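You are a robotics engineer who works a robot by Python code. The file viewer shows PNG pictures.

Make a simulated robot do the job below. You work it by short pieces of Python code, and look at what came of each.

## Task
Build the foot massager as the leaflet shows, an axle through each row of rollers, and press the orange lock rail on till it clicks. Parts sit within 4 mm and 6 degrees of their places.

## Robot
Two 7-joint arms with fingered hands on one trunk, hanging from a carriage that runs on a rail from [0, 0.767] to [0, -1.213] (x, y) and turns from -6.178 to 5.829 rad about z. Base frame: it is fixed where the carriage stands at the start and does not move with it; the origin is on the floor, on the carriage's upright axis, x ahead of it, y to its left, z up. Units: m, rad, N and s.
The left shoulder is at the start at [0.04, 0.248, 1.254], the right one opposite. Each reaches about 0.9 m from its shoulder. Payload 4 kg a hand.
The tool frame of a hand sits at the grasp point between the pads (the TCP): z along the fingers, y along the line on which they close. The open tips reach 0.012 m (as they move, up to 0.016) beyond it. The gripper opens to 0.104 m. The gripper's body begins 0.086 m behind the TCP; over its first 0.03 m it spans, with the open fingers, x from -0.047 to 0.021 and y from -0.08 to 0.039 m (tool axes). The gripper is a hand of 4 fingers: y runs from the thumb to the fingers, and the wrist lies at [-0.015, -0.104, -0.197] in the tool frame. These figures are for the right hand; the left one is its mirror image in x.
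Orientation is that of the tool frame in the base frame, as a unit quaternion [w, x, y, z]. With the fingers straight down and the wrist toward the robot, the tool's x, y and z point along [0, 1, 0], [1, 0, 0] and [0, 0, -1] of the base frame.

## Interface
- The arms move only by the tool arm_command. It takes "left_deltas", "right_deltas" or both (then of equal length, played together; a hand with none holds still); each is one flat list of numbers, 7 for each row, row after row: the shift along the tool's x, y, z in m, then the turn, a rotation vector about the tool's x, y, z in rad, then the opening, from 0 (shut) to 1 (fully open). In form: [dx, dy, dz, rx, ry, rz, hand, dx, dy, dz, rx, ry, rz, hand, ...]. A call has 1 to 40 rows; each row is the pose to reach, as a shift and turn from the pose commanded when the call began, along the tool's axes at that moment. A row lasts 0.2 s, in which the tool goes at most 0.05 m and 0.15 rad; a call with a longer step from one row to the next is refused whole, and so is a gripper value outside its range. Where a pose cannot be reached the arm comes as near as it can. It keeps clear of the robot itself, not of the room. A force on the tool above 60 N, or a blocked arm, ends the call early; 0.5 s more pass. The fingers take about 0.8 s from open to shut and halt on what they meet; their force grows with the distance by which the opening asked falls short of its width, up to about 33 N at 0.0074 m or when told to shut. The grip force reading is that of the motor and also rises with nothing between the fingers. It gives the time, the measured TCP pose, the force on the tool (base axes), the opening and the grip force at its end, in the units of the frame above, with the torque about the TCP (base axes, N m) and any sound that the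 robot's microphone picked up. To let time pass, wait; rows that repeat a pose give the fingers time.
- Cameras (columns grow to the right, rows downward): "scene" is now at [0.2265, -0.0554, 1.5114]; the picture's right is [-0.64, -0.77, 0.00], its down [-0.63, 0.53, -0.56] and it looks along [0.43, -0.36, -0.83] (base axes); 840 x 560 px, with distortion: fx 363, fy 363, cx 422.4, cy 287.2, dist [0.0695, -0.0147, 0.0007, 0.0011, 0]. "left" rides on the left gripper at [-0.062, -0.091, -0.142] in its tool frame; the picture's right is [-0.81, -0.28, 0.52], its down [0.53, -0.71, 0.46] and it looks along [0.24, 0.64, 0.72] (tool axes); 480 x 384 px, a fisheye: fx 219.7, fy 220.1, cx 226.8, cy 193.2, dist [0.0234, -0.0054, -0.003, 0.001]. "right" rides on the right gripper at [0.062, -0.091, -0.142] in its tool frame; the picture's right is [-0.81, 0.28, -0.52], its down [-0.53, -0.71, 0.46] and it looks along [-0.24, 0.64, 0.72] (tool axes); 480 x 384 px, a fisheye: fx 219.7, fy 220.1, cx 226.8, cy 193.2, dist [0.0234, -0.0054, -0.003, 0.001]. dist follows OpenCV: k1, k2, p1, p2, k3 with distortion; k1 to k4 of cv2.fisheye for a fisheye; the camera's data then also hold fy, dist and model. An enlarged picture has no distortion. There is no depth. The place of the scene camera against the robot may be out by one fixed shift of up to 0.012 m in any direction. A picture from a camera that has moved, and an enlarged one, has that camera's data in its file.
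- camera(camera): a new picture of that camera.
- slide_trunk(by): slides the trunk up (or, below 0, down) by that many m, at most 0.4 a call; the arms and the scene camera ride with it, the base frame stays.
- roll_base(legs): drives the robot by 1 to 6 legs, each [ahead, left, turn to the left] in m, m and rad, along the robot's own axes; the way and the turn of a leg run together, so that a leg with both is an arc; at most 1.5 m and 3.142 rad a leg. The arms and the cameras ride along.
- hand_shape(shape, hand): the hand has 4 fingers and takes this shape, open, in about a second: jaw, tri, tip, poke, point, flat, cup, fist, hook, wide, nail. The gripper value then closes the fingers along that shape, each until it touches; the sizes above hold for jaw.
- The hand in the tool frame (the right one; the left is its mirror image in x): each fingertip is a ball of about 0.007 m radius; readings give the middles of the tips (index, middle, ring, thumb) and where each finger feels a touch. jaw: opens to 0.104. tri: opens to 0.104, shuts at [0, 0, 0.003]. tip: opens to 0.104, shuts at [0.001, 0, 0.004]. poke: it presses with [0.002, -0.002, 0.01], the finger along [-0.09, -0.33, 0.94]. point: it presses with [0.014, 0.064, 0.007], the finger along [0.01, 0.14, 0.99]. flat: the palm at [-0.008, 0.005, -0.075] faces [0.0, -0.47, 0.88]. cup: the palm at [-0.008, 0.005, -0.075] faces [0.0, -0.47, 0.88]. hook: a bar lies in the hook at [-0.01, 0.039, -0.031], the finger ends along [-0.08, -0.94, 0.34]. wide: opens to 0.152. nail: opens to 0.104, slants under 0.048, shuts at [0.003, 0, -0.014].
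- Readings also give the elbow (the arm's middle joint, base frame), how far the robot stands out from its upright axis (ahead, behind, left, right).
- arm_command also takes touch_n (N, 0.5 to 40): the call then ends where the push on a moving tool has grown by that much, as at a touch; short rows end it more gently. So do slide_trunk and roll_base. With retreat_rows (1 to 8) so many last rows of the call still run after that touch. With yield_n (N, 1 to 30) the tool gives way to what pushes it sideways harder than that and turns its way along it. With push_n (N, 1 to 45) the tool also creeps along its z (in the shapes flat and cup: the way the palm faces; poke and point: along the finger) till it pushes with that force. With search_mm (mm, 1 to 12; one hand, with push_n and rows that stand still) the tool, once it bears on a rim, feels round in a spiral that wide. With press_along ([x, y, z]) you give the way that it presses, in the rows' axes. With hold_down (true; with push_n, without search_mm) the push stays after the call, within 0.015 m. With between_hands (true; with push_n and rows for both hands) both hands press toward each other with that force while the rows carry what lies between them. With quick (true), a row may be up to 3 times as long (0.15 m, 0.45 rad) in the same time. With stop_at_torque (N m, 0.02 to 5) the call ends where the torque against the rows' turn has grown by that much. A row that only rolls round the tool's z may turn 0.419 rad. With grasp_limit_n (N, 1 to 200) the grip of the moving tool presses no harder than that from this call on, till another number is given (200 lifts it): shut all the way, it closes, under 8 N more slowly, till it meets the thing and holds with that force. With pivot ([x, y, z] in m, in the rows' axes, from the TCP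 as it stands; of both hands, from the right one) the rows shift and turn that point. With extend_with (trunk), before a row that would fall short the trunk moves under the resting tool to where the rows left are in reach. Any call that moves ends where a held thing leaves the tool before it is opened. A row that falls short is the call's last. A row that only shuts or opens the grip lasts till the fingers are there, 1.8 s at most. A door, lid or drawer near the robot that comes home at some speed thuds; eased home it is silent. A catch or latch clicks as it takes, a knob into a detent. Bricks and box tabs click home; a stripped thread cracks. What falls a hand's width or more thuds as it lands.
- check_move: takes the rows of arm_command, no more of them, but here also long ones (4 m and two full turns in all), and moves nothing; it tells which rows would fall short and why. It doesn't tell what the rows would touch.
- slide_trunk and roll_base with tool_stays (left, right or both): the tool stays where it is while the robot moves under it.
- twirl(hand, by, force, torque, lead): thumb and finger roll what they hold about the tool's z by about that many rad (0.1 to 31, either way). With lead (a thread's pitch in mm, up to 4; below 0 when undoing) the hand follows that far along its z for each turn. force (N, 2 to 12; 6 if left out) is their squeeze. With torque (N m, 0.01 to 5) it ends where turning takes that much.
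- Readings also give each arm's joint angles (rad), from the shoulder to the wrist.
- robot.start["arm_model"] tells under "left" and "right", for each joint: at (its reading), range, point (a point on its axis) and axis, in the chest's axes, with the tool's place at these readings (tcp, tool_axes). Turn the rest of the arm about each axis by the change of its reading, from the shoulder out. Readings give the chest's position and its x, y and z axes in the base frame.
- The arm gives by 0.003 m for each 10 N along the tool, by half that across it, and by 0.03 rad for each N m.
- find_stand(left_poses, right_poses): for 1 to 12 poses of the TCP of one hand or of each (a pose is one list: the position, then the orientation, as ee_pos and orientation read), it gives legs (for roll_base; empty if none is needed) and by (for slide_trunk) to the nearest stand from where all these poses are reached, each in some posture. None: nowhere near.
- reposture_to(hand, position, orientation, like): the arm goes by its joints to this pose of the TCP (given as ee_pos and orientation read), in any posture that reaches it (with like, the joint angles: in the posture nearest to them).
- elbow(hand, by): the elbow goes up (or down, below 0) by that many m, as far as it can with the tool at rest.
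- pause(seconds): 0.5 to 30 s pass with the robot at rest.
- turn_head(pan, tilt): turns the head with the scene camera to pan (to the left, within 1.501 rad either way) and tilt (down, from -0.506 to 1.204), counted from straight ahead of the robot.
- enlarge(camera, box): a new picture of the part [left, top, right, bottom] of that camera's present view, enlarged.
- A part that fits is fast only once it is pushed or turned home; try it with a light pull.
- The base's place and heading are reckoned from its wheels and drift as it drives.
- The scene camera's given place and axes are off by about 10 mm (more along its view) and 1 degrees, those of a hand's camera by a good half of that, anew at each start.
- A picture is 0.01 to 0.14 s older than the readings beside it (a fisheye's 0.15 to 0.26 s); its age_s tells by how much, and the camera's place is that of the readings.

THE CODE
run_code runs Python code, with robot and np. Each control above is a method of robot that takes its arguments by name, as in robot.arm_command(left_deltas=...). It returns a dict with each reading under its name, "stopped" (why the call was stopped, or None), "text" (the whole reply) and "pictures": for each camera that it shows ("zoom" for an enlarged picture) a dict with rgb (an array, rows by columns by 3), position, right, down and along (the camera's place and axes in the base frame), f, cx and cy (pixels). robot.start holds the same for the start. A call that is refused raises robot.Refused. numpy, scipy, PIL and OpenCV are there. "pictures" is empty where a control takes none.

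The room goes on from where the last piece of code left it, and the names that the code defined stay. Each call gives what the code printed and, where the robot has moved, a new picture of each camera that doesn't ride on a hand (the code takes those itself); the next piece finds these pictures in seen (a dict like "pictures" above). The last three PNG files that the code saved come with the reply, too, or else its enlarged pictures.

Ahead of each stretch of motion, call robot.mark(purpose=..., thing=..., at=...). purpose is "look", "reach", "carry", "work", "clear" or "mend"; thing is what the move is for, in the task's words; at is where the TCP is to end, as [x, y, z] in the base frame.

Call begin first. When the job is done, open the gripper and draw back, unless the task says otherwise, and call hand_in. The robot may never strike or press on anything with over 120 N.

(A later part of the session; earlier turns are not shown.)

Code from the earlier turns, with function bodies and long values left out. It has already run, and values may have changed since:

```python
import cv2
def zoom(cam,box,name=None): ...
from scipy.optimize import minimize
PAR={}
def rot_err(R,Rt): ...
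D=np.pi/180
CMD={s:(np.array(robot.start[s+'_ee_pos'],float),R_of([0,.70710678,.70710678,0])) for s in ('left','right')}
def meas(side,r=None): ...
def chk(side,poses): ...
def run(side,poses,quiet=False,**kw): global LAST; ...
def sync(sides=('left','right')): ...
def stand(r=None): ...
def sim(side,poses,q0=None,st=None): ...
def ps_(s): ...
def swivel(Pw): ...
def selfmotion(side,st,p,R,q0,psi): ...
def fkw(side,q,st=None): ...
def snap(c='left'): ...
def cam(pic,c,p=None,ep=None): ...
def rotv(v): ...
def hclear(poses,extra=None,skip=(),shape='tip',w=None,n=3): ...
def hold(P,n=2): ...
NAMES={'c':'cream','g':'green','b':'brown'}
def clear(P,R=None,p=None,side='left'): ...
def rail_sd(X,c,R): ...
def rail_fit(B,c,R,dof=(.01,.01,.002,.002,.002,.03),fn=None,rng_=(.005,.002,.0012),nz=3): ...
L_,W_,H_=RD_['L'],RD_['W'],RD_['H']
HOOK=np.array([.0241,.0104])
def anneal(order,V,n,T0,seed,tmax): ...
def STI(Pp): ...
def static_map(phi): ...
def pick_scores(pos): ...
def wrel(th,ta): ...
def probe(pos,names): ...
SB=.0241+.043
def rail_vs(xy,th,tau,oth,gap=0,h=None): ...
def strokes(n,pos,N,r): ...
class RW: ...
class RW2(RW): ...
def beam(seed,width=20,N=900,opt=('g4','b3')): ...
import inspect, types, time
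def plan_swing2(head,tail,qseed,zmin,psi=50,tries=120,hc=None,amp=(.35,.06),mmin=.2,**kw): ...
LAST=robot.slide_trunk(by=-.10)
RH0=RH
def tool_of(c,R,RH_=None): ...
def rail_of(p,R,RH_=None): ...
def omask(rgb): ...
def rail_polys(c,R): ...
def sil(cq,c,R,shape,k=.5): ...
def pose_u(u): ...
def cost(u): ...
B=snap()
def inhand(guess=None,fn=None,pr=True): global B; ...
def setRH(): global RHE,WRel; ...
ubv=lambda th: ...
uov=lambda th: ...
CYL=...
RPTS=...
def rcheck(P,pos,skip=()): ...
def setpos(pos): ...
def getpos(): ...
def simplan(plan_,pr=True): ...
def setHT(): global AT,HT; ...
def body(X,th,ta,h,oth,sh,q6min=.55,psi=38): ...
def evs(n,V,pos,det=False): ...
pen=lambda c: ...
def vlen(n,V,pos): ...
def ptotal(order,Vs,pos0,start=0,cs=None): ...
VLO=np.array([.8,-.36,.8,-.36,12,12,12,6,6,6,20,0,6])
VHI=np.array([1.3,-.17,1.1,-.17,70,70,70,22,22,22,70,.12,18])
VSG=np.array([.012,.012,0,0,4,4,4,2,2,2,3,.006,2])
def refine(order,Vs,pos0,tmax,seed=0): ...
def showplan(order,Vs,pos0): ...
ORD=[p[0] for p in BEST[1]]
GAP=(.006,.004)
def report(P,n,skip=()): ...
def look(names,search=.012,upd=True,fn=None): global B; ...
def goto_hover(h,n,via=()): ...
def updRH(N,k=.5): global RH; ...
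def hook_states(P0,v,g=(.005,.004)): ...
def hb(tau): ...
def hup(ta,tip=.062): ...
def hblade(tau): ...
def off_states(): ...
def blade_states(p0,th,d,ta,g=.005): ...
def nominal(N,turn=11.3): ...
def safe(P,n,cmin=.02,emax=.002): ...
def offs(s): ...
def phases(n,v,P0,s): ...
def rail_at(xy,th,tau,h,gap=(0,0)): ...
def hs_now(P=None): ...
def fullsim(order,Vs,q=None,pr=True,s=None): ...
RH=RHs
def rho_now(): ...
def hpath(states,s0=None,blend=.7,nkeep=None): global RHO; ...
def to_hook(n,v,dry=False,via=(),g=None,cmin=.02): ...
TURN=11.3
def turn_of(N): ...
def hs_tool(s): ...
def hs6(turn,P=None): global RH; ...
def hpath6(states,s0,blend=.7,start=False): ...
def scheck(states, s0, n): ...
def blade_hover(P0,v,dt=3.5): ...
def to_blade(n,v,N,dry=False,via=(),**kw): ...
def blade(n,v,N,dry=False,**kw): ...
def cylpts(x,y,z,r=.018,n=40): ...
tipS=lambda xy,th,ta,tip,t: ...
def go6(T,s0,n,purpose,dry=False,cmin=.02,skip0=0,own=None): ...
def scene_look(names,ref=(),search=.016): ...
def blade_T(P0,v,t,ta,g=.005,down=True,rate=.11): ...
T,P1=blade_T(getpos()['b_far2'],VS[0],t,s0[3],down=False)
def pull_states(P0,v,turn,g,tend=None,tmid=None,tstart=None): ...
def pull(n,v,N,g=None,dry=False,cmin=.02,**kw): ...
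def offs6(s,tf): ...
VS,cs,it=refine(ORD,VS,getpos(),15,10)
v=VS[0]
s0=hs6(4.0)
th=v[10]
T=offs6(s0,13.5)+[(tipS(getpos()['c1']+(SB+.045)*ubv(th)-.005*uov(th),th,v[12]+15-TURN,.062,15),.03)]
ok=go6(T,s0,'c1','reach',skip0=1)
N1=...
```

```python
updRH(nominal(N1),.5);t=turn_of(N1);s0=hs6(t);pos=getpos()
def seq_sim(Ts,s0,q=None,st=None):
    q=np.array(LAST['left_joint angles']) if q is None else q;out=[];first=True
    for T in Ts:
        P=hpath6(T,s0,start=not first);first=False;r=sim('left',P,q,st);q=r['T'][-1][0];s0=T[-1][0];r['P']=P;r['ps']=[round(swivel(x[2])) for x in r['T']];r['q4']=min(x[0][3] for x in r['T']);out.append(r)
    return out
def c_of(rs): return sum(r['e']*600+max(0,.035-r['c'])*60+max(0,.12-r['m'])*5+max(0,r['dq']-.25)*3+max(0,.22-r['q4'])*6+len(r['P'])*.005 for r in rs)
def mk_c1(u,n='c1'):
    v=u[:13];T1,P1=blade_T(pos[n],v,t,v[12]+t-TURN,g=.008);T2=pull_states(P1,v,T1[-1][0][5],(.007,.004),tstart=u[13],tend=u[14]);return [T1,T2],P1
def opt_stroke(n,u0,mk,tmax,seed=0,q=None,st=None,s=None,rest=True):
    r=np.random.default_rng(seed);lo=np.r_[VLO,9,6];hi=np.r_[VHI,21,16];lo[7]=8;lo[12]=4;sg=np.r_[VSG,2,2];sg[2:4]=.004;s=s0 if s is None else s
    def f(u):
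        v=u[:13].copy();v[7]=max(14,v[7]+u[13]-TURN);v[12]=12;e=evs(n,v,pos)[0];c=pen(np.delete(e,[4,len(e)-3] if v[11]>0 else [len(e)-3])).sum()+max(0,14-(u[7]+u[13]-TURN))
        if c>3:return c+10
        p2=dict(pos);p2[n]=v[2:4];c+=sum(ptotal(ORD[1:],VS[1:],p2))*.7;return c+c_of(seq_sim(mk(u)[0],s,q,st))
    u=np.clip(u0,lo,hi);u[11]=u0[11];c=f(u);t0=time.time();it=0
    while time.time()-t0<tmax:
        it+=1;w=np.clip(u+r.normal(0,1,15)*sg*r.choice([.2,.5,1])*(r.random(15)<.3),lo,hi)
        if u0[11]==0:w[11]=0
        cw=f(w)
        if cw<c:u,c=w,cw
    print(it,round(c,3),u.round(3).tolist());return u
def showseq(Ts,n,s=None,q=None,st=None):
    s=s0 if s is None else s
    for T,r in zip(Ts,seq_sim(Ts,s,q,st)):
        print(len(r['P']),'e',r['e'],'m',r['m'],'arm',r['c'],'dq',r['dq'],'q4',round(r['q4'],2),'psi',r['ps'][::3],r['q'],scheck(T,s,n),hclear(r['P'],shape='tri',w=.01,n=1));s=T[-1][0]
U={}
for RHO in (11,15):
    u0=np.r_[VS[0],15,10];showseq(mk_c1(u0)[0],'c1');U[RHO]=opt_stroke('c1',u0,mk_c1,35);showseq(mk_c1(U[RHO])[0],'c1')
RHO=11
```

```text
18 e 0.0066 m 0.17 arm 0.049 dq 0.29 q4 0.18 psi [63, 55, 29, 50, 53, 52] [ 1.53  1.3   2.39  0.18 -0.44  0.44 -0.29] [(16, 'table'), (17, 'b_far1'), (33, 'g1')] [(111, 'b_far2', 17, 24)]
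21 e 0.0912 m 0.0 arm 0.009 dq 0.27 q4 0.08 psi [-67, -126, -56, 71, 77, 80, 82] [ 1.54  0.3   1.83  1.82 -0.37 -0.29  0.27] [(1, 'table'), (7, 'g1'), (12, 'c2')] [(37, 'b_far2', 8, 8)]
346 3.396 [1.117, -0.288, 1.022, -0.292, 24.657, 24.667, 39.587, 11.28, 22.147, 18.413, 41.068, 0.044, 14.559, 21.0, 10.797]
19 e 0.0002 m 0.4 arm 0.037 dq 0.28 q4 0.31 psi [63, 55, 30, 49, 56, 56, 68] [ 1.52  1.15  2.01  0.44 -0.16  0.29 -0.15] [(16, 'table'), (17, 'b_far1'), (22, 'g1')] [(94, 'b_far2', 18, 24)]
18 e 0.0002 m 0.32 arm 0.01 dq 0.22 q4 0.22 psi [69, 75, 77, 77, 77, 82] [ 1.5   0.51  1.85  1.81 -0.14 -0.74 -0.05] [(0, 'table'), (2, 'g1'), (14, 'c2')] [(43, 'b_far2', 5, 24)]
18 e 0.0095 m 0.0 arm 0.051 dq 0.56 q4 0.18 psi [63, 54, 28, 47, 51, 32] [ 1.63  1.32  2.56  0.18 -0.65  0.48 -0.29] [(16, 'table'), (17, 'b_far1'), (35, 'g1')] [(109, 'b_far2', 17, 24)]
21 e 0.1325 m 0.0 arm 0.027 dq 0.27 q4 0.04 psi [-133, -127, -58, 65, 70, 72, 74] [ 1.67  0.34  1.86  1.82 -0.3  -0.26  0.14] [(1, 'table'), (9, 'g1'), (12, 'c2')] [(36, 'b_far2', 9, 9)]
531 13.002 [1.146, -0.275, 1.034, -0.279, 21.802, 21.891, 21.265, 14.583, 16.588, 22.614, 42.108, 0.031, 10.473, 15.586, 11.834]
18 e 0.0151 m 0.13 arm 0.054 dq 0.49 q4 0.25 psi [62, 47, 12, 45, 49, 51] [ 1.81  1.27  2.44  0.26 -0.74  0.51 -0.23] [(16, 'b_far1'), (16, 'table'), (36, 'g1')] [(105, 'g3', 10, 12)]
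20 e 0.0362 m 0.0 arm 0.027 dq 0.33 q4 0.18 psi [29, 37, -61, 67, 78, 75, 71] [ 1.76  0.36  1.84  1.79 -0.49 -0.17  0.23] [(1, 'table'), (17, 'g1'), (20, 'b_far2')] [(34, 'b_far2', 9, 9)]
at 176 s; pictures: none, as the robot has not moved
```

```python
def sbv(ta): return .056*np.cos(ta*D)-.013+HOOK[0]
def blade2(P0,u,t,g=.008,tip0=.044):
    tha,thb,d,ta=u;S=lambda P,th,off,tip,dt:tipS(P+sbv(ta)*ubv(th)+off*uov(th),th,ta+dt,tip,t+dt);T=[(S(P0,tha,-g,tip0,.2),.02),(S(P0,tha,-g,.024,.4),.012),(S(P0,tha,-g+.003,.017,.5),.007),(S(P0,tha,.002,.0165,.6),.007)];P=P0.copy();n=3;path_=[P0.copy()]
    for k in range(n):
        P=P+d/n*uov(tha+(thb-tha)*(k+.5)/n);dd=.6+d*(k+1)/n*8;T.append((S(P,tha+(thb-tha)*(k+1)/n,0,.016,dd),.014));path_.append(P.copy())
    return T+[(S(P,thb,-.004,.022,dd+.1),.007),(S(P,thb,-.006,.048,dd+.4),.014)],P,path_
def hover2(P0,w,t): return tipS(P0-(.007*ubv(w[4])+.004*uov(w[4])),w[4],w[7],.05,t)
def hook2(P0,w,t,g=(.006,.004)):
    V,E,TH,TA,pm,pe=w[:2],w[2:4],w[4:7],w[7:10],w[10],w[11];o=-(g[0]*ubv(TH[0])+g[1]*uov(TH[0]))
    return [(tipS(P0+o,TH[0],TA[0]+.2,.022,t+.2),.014),(tipS(P0+o,TH[0],TA[0]+.4,.003,t+.4),.011),(tipS(P0,TH[0],TA[0]+.5,.001,t+.5),.007),(tipS(V,TH[1],TA[1],.001,t-pm),.018),(tipS(E,TH[2],TA[2],.001,t-pe),.02)]
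def off2(s,tf=20.):
    o=-(.007*ubv(s[2])+.004*uov(s[2]));ta=s[3]+tf-s[5];return [(tipS(s[:2]+o*.8,s[2],s[3]+1,0.001,s[5]+1),.007),(tipS(s[:2]+o*1.1,s[2],ta,.002,tf),.014),(tipS(s[:2]+o*1.4,s[2],ta,.058,tf+.5),.016)]
def railmin(T,s0,pos,skip,k=3):
    prev=np.array(s0);ns=[n for n in pos if n not in skip and pos[n][0]>.9];X=np.array([[*pos[n],PAR['zt']] for n in ns])[:,None]+CYL[::2 if 0 else 1];d=[];Y=[]
    for s,v in T:
        s=np.array(s,float);m=max(1,int(np.linalg.norm((s-prev)[[0,1,4]])/.018+abs(s[2]-prev[2])/8))
        for a in (np.arange(m)+1)/m:u=prev+(s-prev)*a;c,R=rail_at(u[:2],u[2],u[3],u[4]);d.append(rail_sd(X,c,R).min(1));Y.append(c+RPTS[:4]@R.T)
        prev=s
    Y=np.concatenate(Y);return np.r_[np.min(d,0),((Y[:,1]+.381)*.866+(Y[:,2]-PAR['zt'])*.5).min()]
def rolmin(pts,pos,n):
    X=np.concatenate([np.linspace(a,b,8) for a,b in zip(pts[:-1],pts[1:])]);oth=np.array([v for k,v in pos.items() if k!=n]);return np.r_[(np.linalg.norm(X[:,None]-oth,axis=-1)-.036).min(0),X[:,1].min()+.381-.018+.002]
def hook_ang(P0,w):
    a1=np.degrees(np.arctan2((w[:2]-P0)[1],-(w[:2]-P0)[0]));a2=np.degrees(np.arctan2((w[2:4]-w[:2])[1],-(w[2:4]-w[:2])[0]));df=np.array([w[4]-a1,w[5]-a1,w[5]-a2,w[6]-a2]);return .008+min(df.min()-28,81-df.max())*.002
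# unknowns: stand dy,dz,roll | c1 blade 4, hook 12 | b_far1 blade 4, hook 12 | g1 hook 12
Z0=np.r_[-.09,.015,12, 40,46,.034,22, 1.15,-.28,1.03,-.29,25,26,28,24,20,19,6,10, 27,42,.085,22, 1.2,-.25,1.085,-.24,28,38,38,24,18,22,4,10, 1.25,-.338,1.087,-.338,21,30,31,24,23,21,1,10]
hl=[.9,-.36,.9,-.36,12,12,12,16,14,14,0,4];hh=[1.3,-.17,1.095,-.17,60,70,70,30,28,26,10,13];hs=[.012,.006,.005,.005,2,3,3,1.5,2,2,2,2];bl=[15,15,.01,14];bh=[60,60,.13,30];bs=[2,3,.005,2]
ZLO=np.r_[-.2,-.02,6,bl,hl,bl,hl,hl];ZHI=np.r_[0,.06,20,bh,hh,bh,hh,hh];ZSG=np.r_[.015,.008,1.5,bs,hs,bs,hs,hs]
def build(z):
    global RHO
    RHO=z[2];p=getpos();st0=stand();st1=(st0[0]+z[0],st0[1],st0[2]+z[1]);segs=[];t=turn_of(N1);s=hs6(t)
    T,P1,pp=blade2(p['c1'],z[3:7],t);segs.append(('c1',T,s,st0,dict(p),pp));s=np.array(T[-1][0])+[0,z[0],0,0,z[1],0];t=s[5]+.8
    T=[(hover2(P1,z[7:19],t),.03)]+hook2(P1,z[7:19],t);segs.append(('c1',T,s,st1,dict(p),[P1,z[7:9],z[9:11]]));an=[hook_ang(P1,z[7:19])];p['c1']=z[9:11];s=np.array(T[-1][0]);t=21.5
    Tb,P1,pp=blade2(p['b_far1'],z[19:23],t,tip0=.055);T=off2(s)+Tb;segs.append(('b_far1',T,s,st1,dict(p),pp));s=np.array(T[-1][0]);t=s[5]+.5
    T=[(hover2(P1,z[23:35],t),.03)]+hook2(P1,z[23:35],t);segs.append(('b_far1',T,s,st1,dict(p),[P1,z[23:25],z[25:27]]));an.append(hook_ang(P1,z[23:35]));p['b_far1']=z[25:27];s=np.array(T[-1][0]);t=21.5
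    T=off2(s)+[(hover2(p['g1'],z[35:],t),.03)]+hook2(p['g1'],z[35:],t);segs.append(('g1',T,s,st1,dict(p),[p['g1'],z[35:37],z[37:39]]));an.append(hook_ang(p['g1'],z[35:]));p['g1']=z[37:39];return segs,an,p
def zcost(z,cache=None,k0=0,pr=False):
    segs,an,p=build(z);out=[];q=np.array(LAST['left_joint angles'])
    for i,(n,T,s,st,pos_,pp) in enumerate(segs):
        if cache and i<k0: out.append(cache[i]);q=cache[i][1];continue
        j=3 if i in(2,4) else 0;rm=railmin(T[j:],T[j-1][0] if j else s,pos_,(n,));ro=rolmin(pp,pos_,n);P=hpath6(T,s,start=i>0);r=sim('left',P,q,st);q=r['T'][-1][0];q4=min(x[0][3] for x in r['T'])
        c=pen(rm).sum()+pen(ro).sum()+r['e']*300+max(0,.028-r['c'])*25+max(0,.12-r['m'])*3+max(0,r['dq']-.27)*2+max(0,.27-q4)*3+len(P)*.003;out.append((c,q))
        if pr:print(n,len(P),'rail',round(rm.min()*1000),'rol',round(ro.min()*1000),'e',r['e'],'m',r['m'],'arm',r['c'],'dq',r['dq'],'q4',round(q4,2),'psi',[round(swivel(x[2])) for x in r['T']][::4],np.round(pp[-1],3),hclear(P,shape='tri',w=.01,n=1,skip=('c1','b_far1','g1'))[0][:2])
    ps=pick_scores(p);c=sum(o[0] for o in out)+pen(np.array(an)).sum()+pen(np.array([x[1] for x in ps])).sum()
    if pr:print(round(c,2),np.round(an,3),[(n,round(s*1000),y) for n,s,y,ph in ps])
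    return c,out
def zopt(z,tmax,seed,groups=((0,3,0),(3,7,0),(7,19,1),(7,19,1),(19,23,2),(23,35,3),(23,35,3),(35,47,4),(35,47,4))):
    r=np.random.default_rng(seed);c,ca=zcost(z);t0=time.time();it=0
    while time.time()-t0<tmax:
        it+=1;a,b,k0=groups[r.integers(len(groups))];w=z.copy();m=r.random(b-a)<max(.25,1.5/(b-a));w[a:b]+=r.normal(0,1,b-a)*ZSG[a:b]*r.choice([.3,.7,1.4])*m;w=np.clip(w,ZLO,ZHI)
        if not m.any():continue
        cw,cc=zcost(w,ca,k0)
        if cw<c:z,c,ca=w,cw,cc
    print(it,round(c,2));return z
t0=time.time();zcost(Z0,pr=True);print(time.time()-t0);Z1=zopt(Z0,90,0);zcost(Z1,pr=True);print(Z1.round(3).tolist())
```

```text
c1 13 rail 17 rol 25 e 0.0002 m 0.48 arm 0.077 dq 0.15 q4 0.47 psi [62, 44, 47, 57] [ 1.254 -0.276] (120, 'g3')
c1 22 rail 8 rol 16 e 0.0002 m 0.0 arm -0.036 dq 0.24 q4 0.33 psi [56, 48, 57, 92, 101, 104] [ 1.03 -0.29] (40, 'g3')
b_far1 34 rail 51 rol 46 e 0.0005 m 0.0 arm -0.034 dq 0.42 q4 0.48 psi [104, 100, 99, 99, 96, 73, 65, 63, 71] [ 1.253 -0.255] (42, 'g3')
b_far1 18 rail 13 rol 32 e 0.0021 m 0.0 arm 0.023 dq 0.83 q4 0.3 psi [80, 30, 74, 78, 83] [ 1.085 -0.24 ] (53, 'g3')
g1 30 rail 13 rol 13 e 0.1538 m 0.0 arm 0.019 dq 0.57 q4 0.03 psi [84, 86, 84, 25, -124, 63, 76, 79] [ 1.087 -0.338] (49, 'b_far2')
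58.09 [ 0.007 -0.003  0.012] [('c2', 15, -90.0), ('c1', 8, -50.0), ('g3', 29, -75.0), ('g6', 19, 25.0), ('g5', 6, -95.0), ('g4', 11, -90.0), ('g2', 14, -35.0), ('g1', 17, -40.0), ('b3', 50, -100.0), ('b_far2', 34, -35.0), ('b_far1', 38, -25.0), ('b4', 17, -60.0)]
0.6283450126647949
319 10.6
c1 14 rail 16 rol 22 e 0.0002 m 0.11 arm 0.073 dq 0.23 q4 0.56 psi [61, 34, 34, 46] [ 1.251 -0.279] (81, 'g3')
c1 23 rail 5 rol 9 e 0.0002 m 0.27 arm 0.024 dq 0.21 q4 0.38 psi [52, 65, 76, 73, 73, 73] [ 1.028 -0.298] (38, 'g3')
b_far1 35 rail 50 rol 46 e 0.0002 m 0.55 arm 0.045 dq 0.25 q4 0.38 psi [73, 70, 66, 66, 64, 56, 38, 45, 52] [ 1.25  -0.255] (40, 'g3')
b_far1 18 rail 11 rol 33 e 0.0002 m 0.18 arm 0.023 dq 0.23 q4 0.37 psi [58, 68, 71, 68, 71] [ 1.087 -0.24 ] (70, 'g3')
g1 30 rail 15 rol 15 e 0.0293 m 0.12 arm 0.031 dq 0.41 q4 0.24 psi [72, 73, 71, 45, 47, 47, 62, 66] [ 1.089 -0.338] (57, 'c2')
10.6 [0.006 0.007 0.01 ] [('c2', 15, -90.0), ('c1', 6, -60.0), ('g3', 29, -75.0), ('g6', 19, 25.0), ('g5', 6, -95.0), ('g4', 11, -90.0), ('g2', 15, -30.0), ('g1', 17, -40.0), ('b3', 50, -100.0), ('b_far2', 35, -30.0), ('b_far1', 38, -25.0), ('b4', 17, -60.0)]
[-0.083, 0.014, 10.993, 39.347, 46.279, 0.039, 14.0, 1.102, -0.278, 1.028, -0.298, 27.235, 28.031, 25.7, 23.762, 24.761, 18.995, 0.0, 9.671, 28.913, 42.85, 0.087, 20.961, 1.212, -0.255, 1.087, -0.24, 27.788, 34.983, 37.131, 24.052, 23.12, 21.204, 4.159, 9.79, 1.261, -0.338, 1.089, -0.338, 24.494, 28.819, 29.002, 24.0, 28.0, 21.568, 1.101, 11.952]
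at 176 s; pictures: none, as the robot has not moved
```

```python
def build(z):
    global RHO
    RHO=z[2];p=getpos();st0=stand();st1=(st0[0]+z[0],st0[1],st0[2]+z[1]);st2=(st1[0]+z[47],st0[1],st1[2]);segs=[];t=turn_of(N1);s=hs6(t)
    T,P1,pp=blade2(p['c1'],z[3:7],t);segs.append(('c1',T,s,st0,dict(p),pp));s=np.array(T[-1][0])+[0,z[0],0,0,z[1],0];t=s[5]+.8
    T=[(hover2(P1,z[7:19],t),.03)]+hook2(P1,z[7:19],t);segs.append(('c1',T,s,st1,dict(p),[P1,z[7:9],z[9:11]]));an=[hook_ang(P1,z[7:19])];p['c1']=z[9:11];s=np.array(T[-1][0]);t=21.5
    Tb,P1,pp=blade2(p['b_far1'],z[19:23],t,tip0=.055);T=off2(s)+Tb;segs.append(('b_far1',T,s,st1,dict(p),pp));s=np.array(T[-1][0]);t=s[5]+.5
    T=[(hover2(P1,z[23:35],t),.03)]+hook2(P1,z[23:35],t);T+=off2(np.array(T[-1][0]));segs.append(('b_far1',T,s,st1,dict(p),[P1,z[23:25],z[25:27]]));an.append(hook_ang(P1,z[23:35]));p['b_far1']=z[25:27];s=np.array(T[-1][0])+[0,z[47],0,0,0,0];t=21.5
    T=[(hover2(p['g1'],z[35:47],t),.03)]+hook2(p['g1'],z[35:47],t);segs.append(('g1',T,s,st2,dict(p),[p['g1'],z[35:37],z[37:39]]));an.append(hook_ang(p['g1'],z[35:47]));p['g1']=z[37:39];return segs,an,p
exec(inspect.getsource(zcost).replace("i in(2,4)","i in(2,)"))
ZLO=np.r_[ZLO[:47],-.16];ZHI=np.r_[ZHI[:47],-.03];ZSG=np.r_[ZSG[:47],.015]
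Z2=np.r_[Z1[:47],-.09];Z2[35:47]=[1.25,-.339,1.087,-.338,20,29,31,23,24,22,1,10]
GRP=((0,3,0),(3,7,0),(7,19,1),(7,19,1),(19,23,2),(23,35,3),(35,48,4),(35,48,4),(35,48,4),(35,48,4))
Z2=zopt(Z2,110,1,GRP);zcost(Z2,pr=True);print(Z2.round(3).tolist())
```

```text
619 2.0
c1 14 rail 16 rol 22 e 0.0002 m 0.12 arm 0.073 dq 0.22 q4 0.56 psi [61, 35, 34, 46] [ 1.251 -0.279] (81, 'g3')
c1 22 rail 5 rol 10 e 0.0002 m 0.24 arm 0.026 dq 0.21 q4 0.38 psi [52, 63, 73, 74, 75, 73] [ 1.036 -0.295] (35, 'g3')
b_far1 35 rail 51 rol 46 e 0.0003 m 0.65 arm 0.049 dq 0.24 q4 0.34 psi [73, 70, 65, 66, 65, 57, 39, 45, 52] [ 1.251 -0.255] (37, 'g3')
b_far1 25 rail 11 rol 33 e 0.0002 m 0.12 arm 0.023 dq 0.27 q4 0.35 psi [56, 66, 70, 69, 73, 75, 76] [ 1.087 -0.24 ] (69, 'g3')
g1 23 rail 11 rol 16 e 0.0002 m 0.12 arm 0.002 dq 0.29 q4 0.27 psi [75, 83, 94, 85, 85, 88] [ 1.09  -0.341] (25, 'b_far2')
2.0 [0.008 0.009 0.01 ] [('c2', 15, -90.0), ('c1', 8, -50.0), ('g3', 29, -75.0), ('g6', 19, 25.0), ('g5', 6, -95.0), ('g4', 11, -90.0), ('g2', 16, -35.0), ('g1', 17, -40.0), ('b3', 50, -100.0), ('b_far2', 35, -30.0), ('b_far1', 38, -25.0), ('b4', 17, -60.0)]
[-0.089, 0.014, 11.586, 39.347, 46.279, 0.039, 14.0, 1.097, -0.282, 1.036, -0.295, 27.235, 26.939, 26.822, 23.762, 24.081, 17.87, 1.031, 12.356, 28.923, 42.85, 0.086, 21.119, 1.221, -0.255, 1.087, -0.24, 27.774, 34.983, 37.131, 24.052, 21.81, 21.204, 4.159, 9.79, 1.233, -0.342, 1.09, -0.341, 17.588, 33.305, 29.489, 17.989, 21.313, 22.54, 2.091, 11.932, -0.119]
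at 176 s; pictures: none, as the robot has not moved
```

```python
setpos({'c1':getpos()['c1']+[.0005,-.001]})
segs,an,p=build(Z2);n,T,s,st,_,pp=segs[0];print(scheck(T[:2],s,None))
ok=go6(T,s,'c1','work')
if ok: setpos({'c1':pp[-1]});look(['b_far2','b_far1','c1','g1'],upd=False,fn='z');N1=inhand();print(hs6(turn_of(N1),meas('left')).round(4),np.round(T[-1][0],4));print(scene_look(['c1'],['b_far1','g1']))
```

```text
[(7, 'c1'), (17, 'b_far1'), (24, 'table')]
14 rows; rail [(17, 'b_far1'), (28, 'g1')] hand (80, 'g3') {'e': np.float64(0.0003), 'm': 0.11, 'c': 0.073, 'q': array([ 1.74,  1.4 ,  2.15,  0.61, -0.24, -0.46, -0.46]), 'el': array([ 0.57, -0.12,  1.01]), 'dq': 0.22} psi 49 every row is in reach
t179.6 stop=None pos=[ 1.1152 -0.0891  0.8843] err=[0.2 0.  0.4] rerr=[0.2 0.2 0.1] F=[0.5, -1.3, -0.6] w=0.0003 g=33.0 q=[1.946, 1.426, 2.044, 0.599, -0.304, -0.44, -0.513] el=[0.5743, -0.1143, 1.0176] chest=[0.0, -0.0675, 1.0202]
    ['left_touch: [[-0.0076, -0.0007, 0.0035], [0.0087, -0.0026, 0.0015], -, [-0.0003, -0.0074, 0.0018]]', "left joints allow a turn about the tool's z of: [0.0, 0.0]"]
b_far2 [ 1.1 -1.3] 0.059 6.8 ok | b_far1 [ 7.1 -4.9] 0.022 6.8 WEAK | c1 [ 8.  -0.2] 0.044 6.8 ok | g1 [ 7.3 -7.4] 0.048 6.5 ok | 
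rail shift [-0.7 -0.   0.5] turn [-0.03 -0.47 -0.48] sd [0.6 0.5 0.3] 413 0.16
turn in hand since grasp [ 1.2 22.2  0.8] tip foot [ 1.2809 -0.2669  0.0438] tips [[124.0, -16.0, 27.0], [121.0, -15.0, 10.0], [122.0, -3.0, 18.0]]
[ 1.2096 -0.2277 46.3019 16.3282  0.0599 22.2191] [ 1.2103 -0.2286 46.2786 15.3097  0.0628 21.489 ]
c1 [8.7 8.8] 0.049 6.5 ok | b_far1 [-3.8  4. ] 0.01 6.2 WEAK | g1 [6.9 2.4] 0.058 6.5 ok | 
{'c1': array([ 1.25300216, -0.27363648])}
at 180 s; pictures: scene, z.png
```

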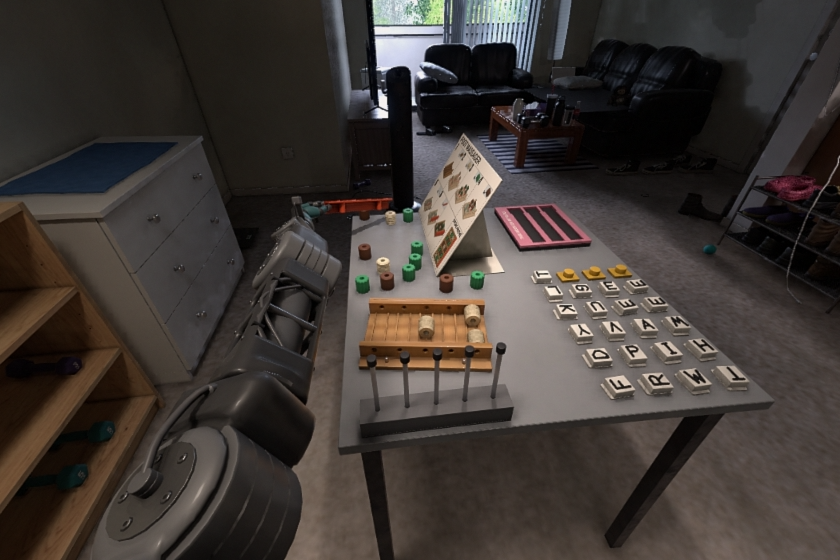

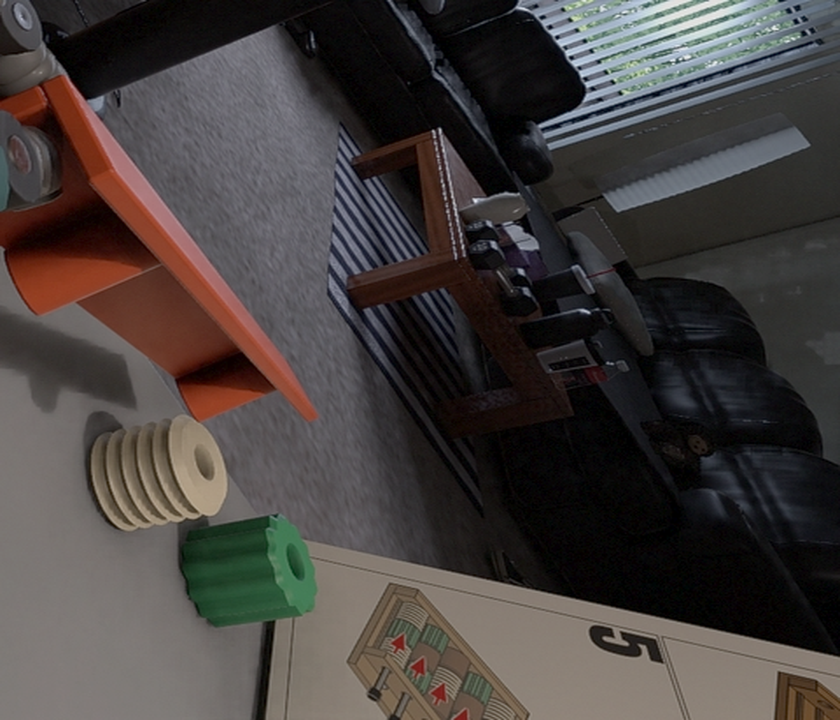

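```python
setpos({'c1':np.array([1.2525,-.2732])})
robot.mark(purpose='reach',thing='far cream roller (with the rail as a hook)',at=(CMD['left'][0]+[0,-.089,.018]).tolist())
LAST=robot.slide_trunk(by=.018);print(LAST['stopped'],LAST['chest position']);CMD['left']=(CMD['left'][0]+[0,0,.018],CMD['left'][1])
s=hs6(22.5,meas('left'));print(s.round(3));Pb=[(*tool_of(*rail_at(s[:2]+[0,-.089*k],s[2],s[3],s[4])),0) for k in np.linspace(0,1,10)];print(rcheck(Pb,getpos()))
q=np.array(LAST['left_joint angles']);st=stand();print([round(clear(fkw('left',q,(st[0]-d,st[1],st[2]))[2]),3) for d in (0,.05,.089)])
if rcheck(Pb,getpos())[0][0]>10:
    LAST=robot.roll_base(legs=[[.089,-.0025,0]]);print(LAST['stopped'],LAST['chest position'],LAST['chest axes'][0]);sync()
    look(['b_far2','b_far1','c1','g1','g2','g4','c2'],upd=False,fn='z');N1=inhand();print(scene_look(['c1','g1','b_far1','g6','b4','g4','g2']))
```

```text
None [-0.0007, -0.0681, 1.0389]
[ 1.21  -0.225 46.23  16.576  0.077 22.5  ]
[(22, 'g1'), (24, 'c1'), (55, 'leaflet')]
[np.float64(0.096), np.float64(0.07), np.float64(0.06)]
None [-0.0002, -0.1557, 1.0378] [0.0267, -0.9996, -0.0005]
b_far2 [-1.1  4.3] 0.06 6.5 ok | b_far1 [-9.4  2.9] 0.03 6.2 ok | c1 [-2.6  1.4] 0.022 6.2 WEAK | g1 [-2.   2.6] 0.058 6.5 ok | 
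rail shift [-0.4 -0.8  1.1] turn [ 2.57 -2.61 -1.37] sd [0.8 0.8 0.4] 370 0.21
turn in hand since grasp [-3.8 23.4  1.4] tip foot [ 1.2931 -0.3367  0.0536] tips [[124.0, -18.0, 26.0], [120.0, -17.0, 9.0], [123.0, -5.0, 17.0]]
c1 [7.3 2.2] 0.05 6.5 ok | g1 [7.2 2.8] 0.06 6.5 ok | b_far1 [6.9 4.6] 0.055 6.5 ok | g6 [4.9 1.9] 0.058 6.5 ok | b4 [5.2 2.2] 0.059 6.5 ok | g4 [5.5 5.2] 0.058 6.5 ok | g2 [3.6 3.9] 0.057 6.5 ok | 
{'c1': array([ 1.2598, -0.271 ]), 'g1': array([ 1.27230117, -0.33280431]), 'b_far1': array([ 1.30785, -0.1804 ]), 'g6': array([ 0.85999515, -0.47636684]), 'b4': array([ 0.85662336, -0.39314122]), 'g4': array([ 0.9702378 , -0.32375917]), 'g2': array([ 1.04124969, -0.33747918])}
at 182 s; pictures: scene, z.png
```

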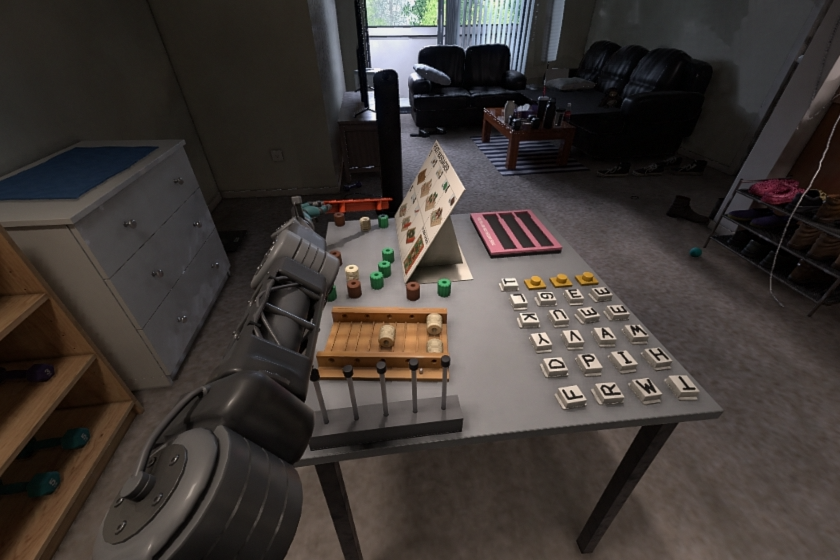

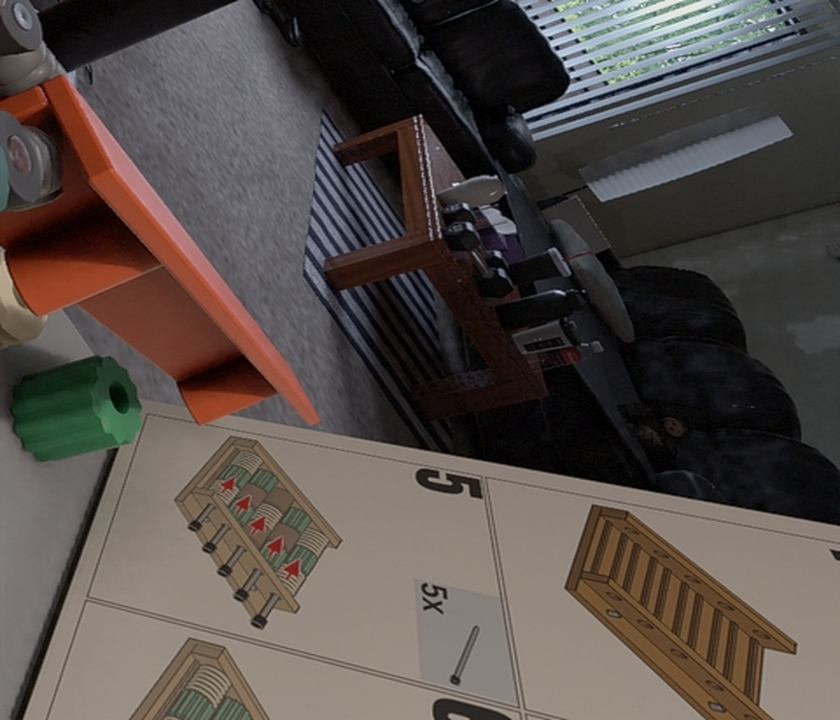

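```python
def inhand(t0=None,fn=None):
    global B
    B=snap();p,R=meas('left');Zr=zoom('left',[235,215,335,305]);cq=cam(Zr,'left');rgb=Zr['rgb'].astype(float);r_,g_,b_=rgb[...,0],rgb[...,1],rgb[...,2]
    M=cv2.resize((((r_-g_)/(r_+g_+8)>.2)&((g_-b_)/(r_-b_+4)<.33)&(r_>40)).astype(np.float32),None,fx=.5,fy=.5,interpolation=cv2.INTER_AREA)
    def pose_u(u): N=nominal(RH,u[0]);Q=rotv(np.array([u[1],0,u[2]])*D);pv=np.array([0,-.004,.003]);return rail_of(p,R,(pv+Q@(N[0]-pv)+np.array(u[3:])*.001,Q@N[1]))
    def cost(u):
        S=sil(cq,*pose_u(u),Zr['rgb'].shape);return np.abs(S-M[:S.shape[0],:S.shape[1]]).sum()+40*np.sum(np.array(u[3:])**2)+10*u[2]**2+25*u[1]**2
    res=sorted([(cost([a,b,0,0,0,0]),a,b) for a in range(0,32,1) for b in (-1,0,1)])[0]
    r=minimize(cost,[res[1],res[2],0,0,0,0],method='Powell',options=dict(xtol=.03,ftol=3e-4))
    c_,R_=rail_fit(B,*pose_u(r.x),rng_=(.002,.0012),fn=fn,dof=(.001,.001,.001,.015,.015,.015))
    N=(R.T@(c_-p),R.T@R_);print('turn in hand',(rot_err(RH0[1],N[1])/D).round(1),'tip foot',(c_+R_@[-L_,-W_,0]-[0,0,PAR['zt']]).round(4),'tips',((np.array(LAST['left_fingertips'])-N[0])@N[1]*1000)[[0,1,3]].round(0).tolist());return N
N1=inhand(fn='rf');updRH(nominal(N1),.4)
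_b=inspect.getsource(build).replace("st1=(st0[0]+z[0],st0[1],st0[2]+z[1])","st1=st0").replace("T,P1,pp=blade2(p['c1'],z[3:7],t);segs.append(('c1',T,s,st0,dict(p),pp));s=np.array(T[-1][0])+[0,z[0],0,0,z[1],0];t=s[5]+.8","P1=p['c1'];t=t+.8");exec(_b)
exec(inspect.getsource(zcost).replace("i in(2,4)","i in(1,)") if False else "")
def zcost(z,cache=None,k0=0,pr=False,nseg=9):
    segs,an,p=build(z);out=[];q=np.array(LAST['left_joint angles'])
    for i,(n,T,s,st,pos_,pp) in enumerate(segs[:nseg]):
        if cache and i<k0: out.append(cache[i]);q=cache[i][1];continue
        j=3 if len(T)>9 and n=='b_far1' and len(pp)==4 and i>0 else 0;rm=railmin(T[j:],T[j-1][0] if j else s,pos_,(n,));ro=rolmin(pp,pos_,n);P=hpath6(T,s,start=i>0)
        if n=='g1' and i>0: q=selfmotion('left',st,*hs_tool(s),q,z[48])[0]
        r=sim('left',P,q,st);q=r['T'][-1][0];q4=min(x[0][3] for x in r['T'])
        c=pen(rm).sum()+pen(ro).sum()+r['e']*300+max(0,.028-r['c'])*25+max(0,.12-r['m'])*3+max(0,r['dq']-.27)*2+max(0,.27-q4)*3+len(P)*.003;out.append((c,q))
        if pr:print(n,len(P),'rail',round(rm.min()*1000),'rol',round(ro.min()*1000),'e',r['e'],'m',r['m'],'arm',r['c'],'dq',r['dq'],'q4',round(q4,2),'psi',[round(swivel(x[2])) for x in r['T']][::4],np.round(pp[-1],3),hclear(P,shape='tri',w=.01,n=1,skip=('c1','b_far1','g1'))[0][:2])
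    ps=pick_scores(p);c=sum(o[0] for o in out)+pen(np.array(an)).sum()+pen(np.array([x[1] for x in ps])).sum()
    if pr:print(round(c,2),np.round(an,3),[(n,round(s*1000),y) for n,s,y,ph in ps])
    return c,out
ZLO=np.r_[ZLO[:48],10];ZHI=np.r_[ZHI[:48],75];ZSG=np.r_[ZSG[:48],8];Z3=np.r_[Z2[:48],45]
Z3=zopt(Z3,90,2,((7,19,0),(7,19,0),(7,19,0),(19,23,1),(23,35,2),(35,49,3),(35,49,3),(35,49,3),(35,49,3)));zcost(Z3,pr=True);print(Z3.round(3).tolist())
```

```text
code141:5: RuntimeWarning: divide by zero encountered in divide
  M=cv2.resize((((r_-g_)/(r_+g_+8)>.2)&((g_-b_)/(r_-b_+4)<.33)&(r_>40)).astype(np.float32),None,fx=.5,fy=.5,interpolation=cv2.INTER_AREA)
code141:5: RuntimeWarning: invalid value encountered in divide
  M=cv2.resize((((r_-g_)/(r_+g_+8)>.2)&((g_-b_)/(r_-b_+4)<.33)&(r_>40)).astype(np.float32),None,fx=.5,fy=.5,interpolation=cv2.INTER_AREA)
rail shift [-0.3 -0.   0.5] turn [ 0.01  0.04 -0.22] sd [0.6 0.4 0.3] 405 0.13
turn in hand [ 1.6 22.3  0.9] tip foot [ 1.2803 -0.3538  0.061 ] tips [[124.0, -16.0, 26.0], [120.0, -15.0, 10.0], [122.0, -3.0, 17.0]]
569 1.65
c1 22 rail 8 rol 12 e 0.0002 m 0.15 arm 0.023 dq 0.27 q4 0.28 psi [42, 67, 75, 68, 68, 65] [ 1.036 -0.293] (35, 'g3')
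b_far1 33 rail 50 rol 46 e 0.0002 m 0.59 arm 0.049 dq 0.24 q4 0.36 psi [65, 65, 64, 64, 61, 40, 40, 45, 56] [ 1.25  -0.255] (37, 'g3')
b_far1 25 rail 11 rol 33 e 0.0002 m 0.12 arm 0.028 dq 0.19 q4 0.37 psi [57, 62, 71, 71, 76, 77, 79] [ 1.087 -0.24 ] (70, 'b_far2')
g1 24 rail 10 rol 16 e 0.0002 m 0.12 arm 0.008 dq 0.3 q4 0.25 psi [67, 80, 90, 87, 86, 90] [ 1.089 -0.346] (33, 'b_far2')
1.65 [0.009 0.008 0.008] [('c2', 15, -90.0), ('c1', 8, -45.0), ('g3', 29, -75.0), ('g6', 19, 25.0), ('g5', 6, -95.0), ('g4', 11, -90.0), ('g2', 16, -40.0), ('g1', 15, -45.0), ('b3', 50, -100.0), ('b_far2', 35, -30.0), ('b_far1', 38, -25.0), ('b4', 17, -60.0)]
[-0.089, 0.014, 11.586, 39.347, 46.279, 0.039, 14.0, 1.086, -0.278, 1.036, -0.293, 27.118, 26.939, 35.063, 24.971, 22.718, 17.443, 1.022, 10.208, 28.923, 43.751, 0.087, 20.099, 1.221, -0.255, 1.087, -0.24, 27.763, 34.041, 37.131, 24.601, 21.81, 21.204, 6.068, 9.79, 1.233, -0.343, 1.089, -0.346, 15.82, 34.391, 29.266, 19.804, 20.972, 21.575, 0.153, 12.482, -0.122, 67.417]
at 182 s; pictures: rf.png
```

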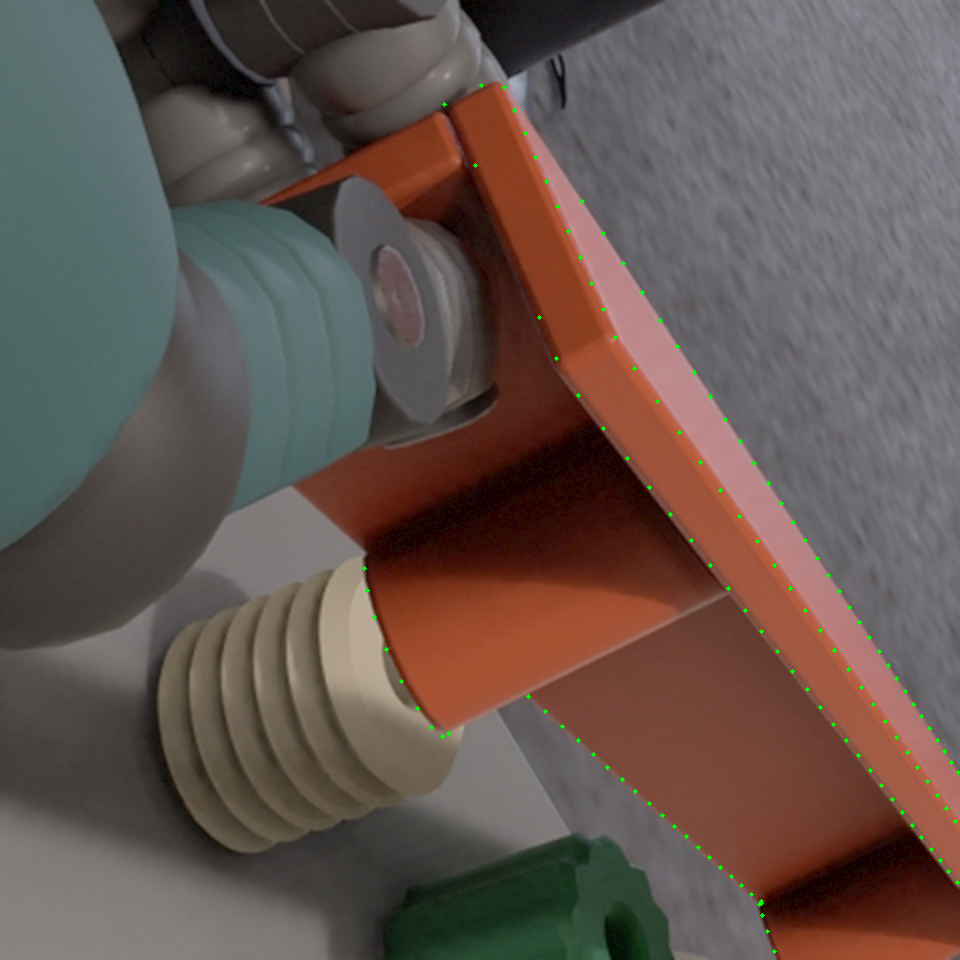

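```python
segs,an,p=build(Z3);n,T,s,st,_,pp=segs[0];h=list(T[0][0]);h[4]+=.004
ok=go6([(h,.025)],s,'c1','reach')
if ok: look(['b_far1','c1','g1'],upd=False,fn='z');N1=inhand();print(hs6(turn_of(N1),meas('left')).round(4),np.round(h,4))
```

```text
6 rows; rail [(22, 'g1'), (37, 'c1')] hand (86, 'g3') {'e': np.float64(0.0002), 'm': 0.54, 'c': 0.053, 'q': array([ 1.62,  1.32,  2.02,  0.44,  0.16,  0.12, -0.64]), 'el': array([ 0.57, -0.23,  1.03]), 'dq': 0.17} psi 62 every row is in reach
t184.5 stop=None pos=[ 1.1387 -0.1798  0.9295] err=[ 1.1 -0.8 -0. ] rerr=[-0.3  0.2 -0.2] F=[-0.2, 0.2, 0.2] w=0.0001 g=32.9 q=[1.634, 1.333, 2.032, 0.422, 0.138, 0.124, -0.634] el=[0.5729, -0.229, 1.0274] chest=[-0.0004, -0.1554, 1.0378]
    ['left_touch: [[-0.0085, -0.0006, 0.0028], [0.0093, -0.0018, 0.0021], -, [-0.001, -0.0068, 0.0018]]', "left joints allow a turn about the tool's z of: [0.175, -0.175]"]
b_far1 [11.6 -0.7] 0.016 6.2 WEAK | c1 [ 0.2 -2.2] 0.052 6.5 ok | g1 [ 0.2 -1.1] 0.055 6.5 ok | 
rail shift [-0.7 -0.4  0.5] turn [ 0.72 -0.46 -0.4 ] sd [0.7 0.4 0.4] 424 0.11
turn in hand [ 1.3 23.3  1.9] tip foot [ 1.3371 -0.2875  0.0534] tips [[124.0, -17.0, 26.0], [121.0, -17.0, 9.0], [121.0, -3.0, 18.0]]
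[ 1.2606 -0.2743 27.474  25.2489  0.0768 23.2761] [ 1.2606 -0.2728 27.1185 24.9706  0.0776 23.0634]
at 185 s; pictures: scene, z.png
```

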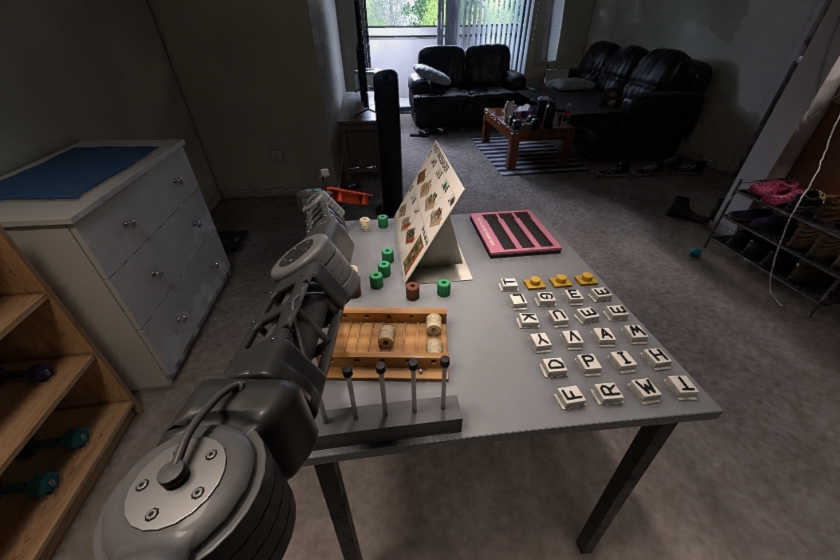

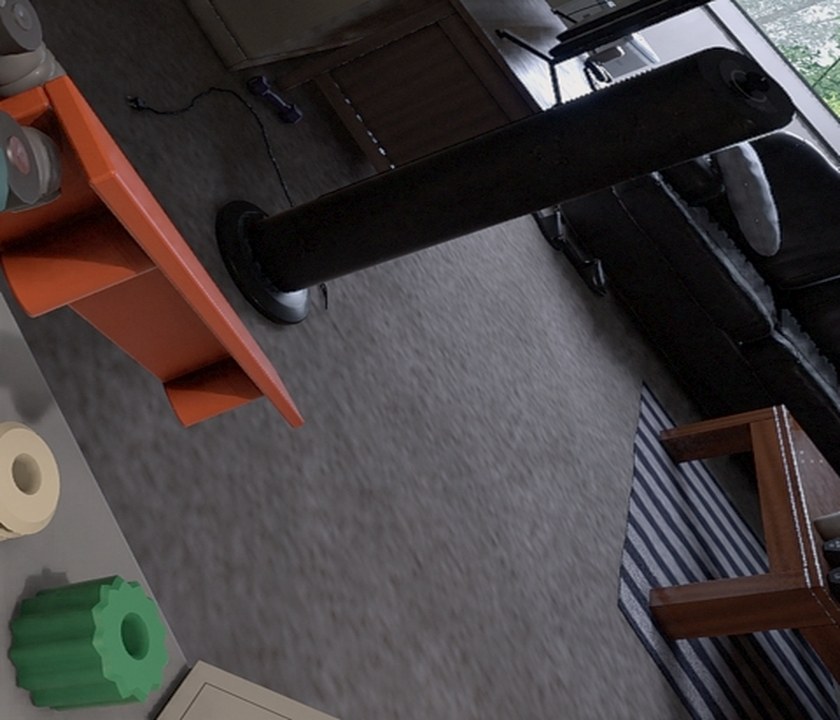

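```python
setpos({'c1':getpos()['c1']+[0,-.0015]});updRH(nominal(N1),.4)
def pull2(n,w,N,dry=False,cmin=.015,g=(.006,.004)):
    t=turn_of(N);s0=hs6(t);T=hook2(getpos()[n],w,t,g);print('descent',scheck(T[:2],s0,None))
    if not go6(T,s0,n,'work',dry,cmin):return False
    s=hs6(T[-1][0][5],meas('left'));print('nest at',s.round(4));setpos({n:s[:2]});return True
ok=pull2('c1',Z3[7:19],N1)
if ok: look(['c1','g2','g4','c2','g1'],upd=False,fn='z');N1=inhand()
```

```text
descent [(5, 'c1'), (14, 'table'), (38, 'g1')]
19 rows; rail [(7, 'g1'), (15, 'c2')] hand (35, 'g3') {'e': np.float64(0.0002), 'm': 0.06, 'c': 0.024, 'q': array([ 1.67,  0.73,  1.94,  1.78,  0.01, -0.8 , -0.37]), 'el': array([ 0.49, -0.4 ,  1.05]), 'dq': 0.29} psi 71 every row is in reach
t188.9 stop=None pos=[ 0.9177 -0.1765  0.8469] err=[-0.7 -0.1  1. ] rerr=[-0.2 -0.5  0.2] F=[0.0, 0.2, -0.6] w=0.0001 g=32.8 q=[1.728, 0.737, 1.93, 1.785, 0.023, -0.796, -0.421] el=[0.4938, -0.3996, 1.061] chest=[0.0007, -0.1558, 1.0367]
    ['left_touch: [[-0.0097, -0.0026, 0.0027], [0.009, -0.0017, 0.0037], -, [-0.0002, -0.0066, 0.0022]]', "left joints allow a turn about the tool's z of: [4.014, -3.316]"]
nest at [ 1.03670e+00 -2.93200e-01  3.48093e+01  1.69734e+01  2.03000e-02
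  1.30679e+01]
c1 [2.3 1.6] 0.043 6.5 ok | g2 [-5.3  1.3] 0.057 6.5 ok | g4 [-2.5  2.3] 0.059 6.5 ok | c2 [-2.8  0.8] 0.055 6.5 ok | g1 [-5.6  0.8] 0.055 6.5 ok | 
rail shift [-0.  -0.4  0.2] turn [ 0.22 -0.45 -0.22] sd [0.7 0.4 0.4] 356 0.17
turn in hand [ 0.  13.7  2.2] tip foot [ 1.1148e+00 -3.1440e-01 -3.0000e-04] tips [[123.0, -17.0, 28.0], [122.0, -17.0, 10.0], [122.0, -3.0, 20.0]]
at 189 s; pictures: scene, z.png
```

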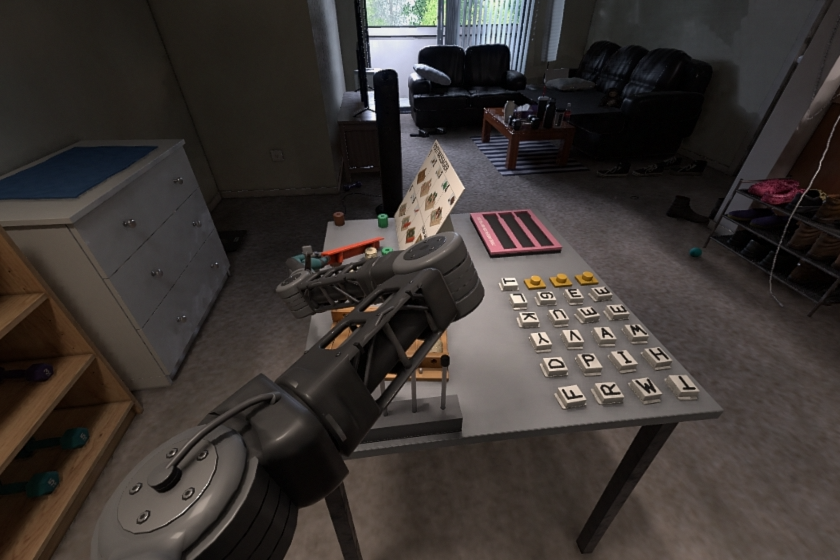

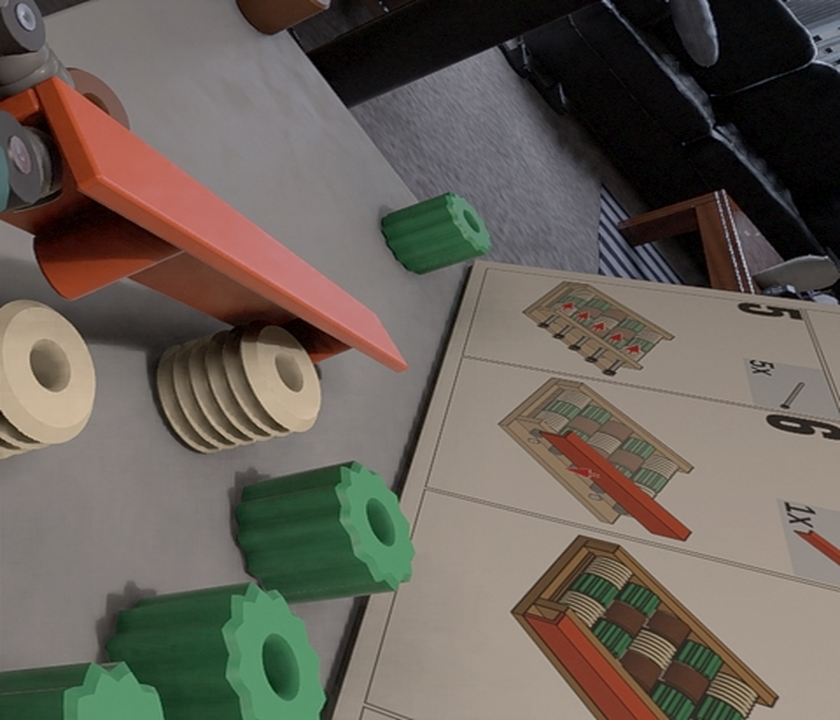

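```python
setpos({'c1':getpos()['c1']+[.004,.0005],'g2':getpos()['g2']+[-.002,0]})
s0=hs6(13.7);u=Z3[19:23];P0=getpos()['b_far1']
T=off2(s0,22)+[(tipS(P0+(sbv(u[3])+.05)*ubv(u[0])-.010*uov(u[0]),u[0],u[3],.06,23.5),.03)]
ok=go6(T,s0,'b_far1','reach',skip0=1,cmin=.015)
if ok: look(['b_far1','c1','g1'],upd=False,fn='z');N1=inhand();print(hs6(turn_of(N1),meas('left')).round(4),np.round(T[-1][0],4));print(scene_look(['c1','g2','g4','c2','b_far2','b_far1'],['g1','b4','g6']))
```

```text
16 rows; rail [(1, 'c1'), (25, 'c2')] hand (37, 'g3') {'e': np.float64(0.0002), 'm': 0.64, 'c': 0.063, 'q': array([ 1.85,  1.36,  1.75,  0.9 , -0.12, -0.44, -0.3 ]), 'el': array([ 0.57, -0.22,  1.04]), 'dq': 0.16} psi 65 every row is in reach
at 189 s; pictures: scene
```

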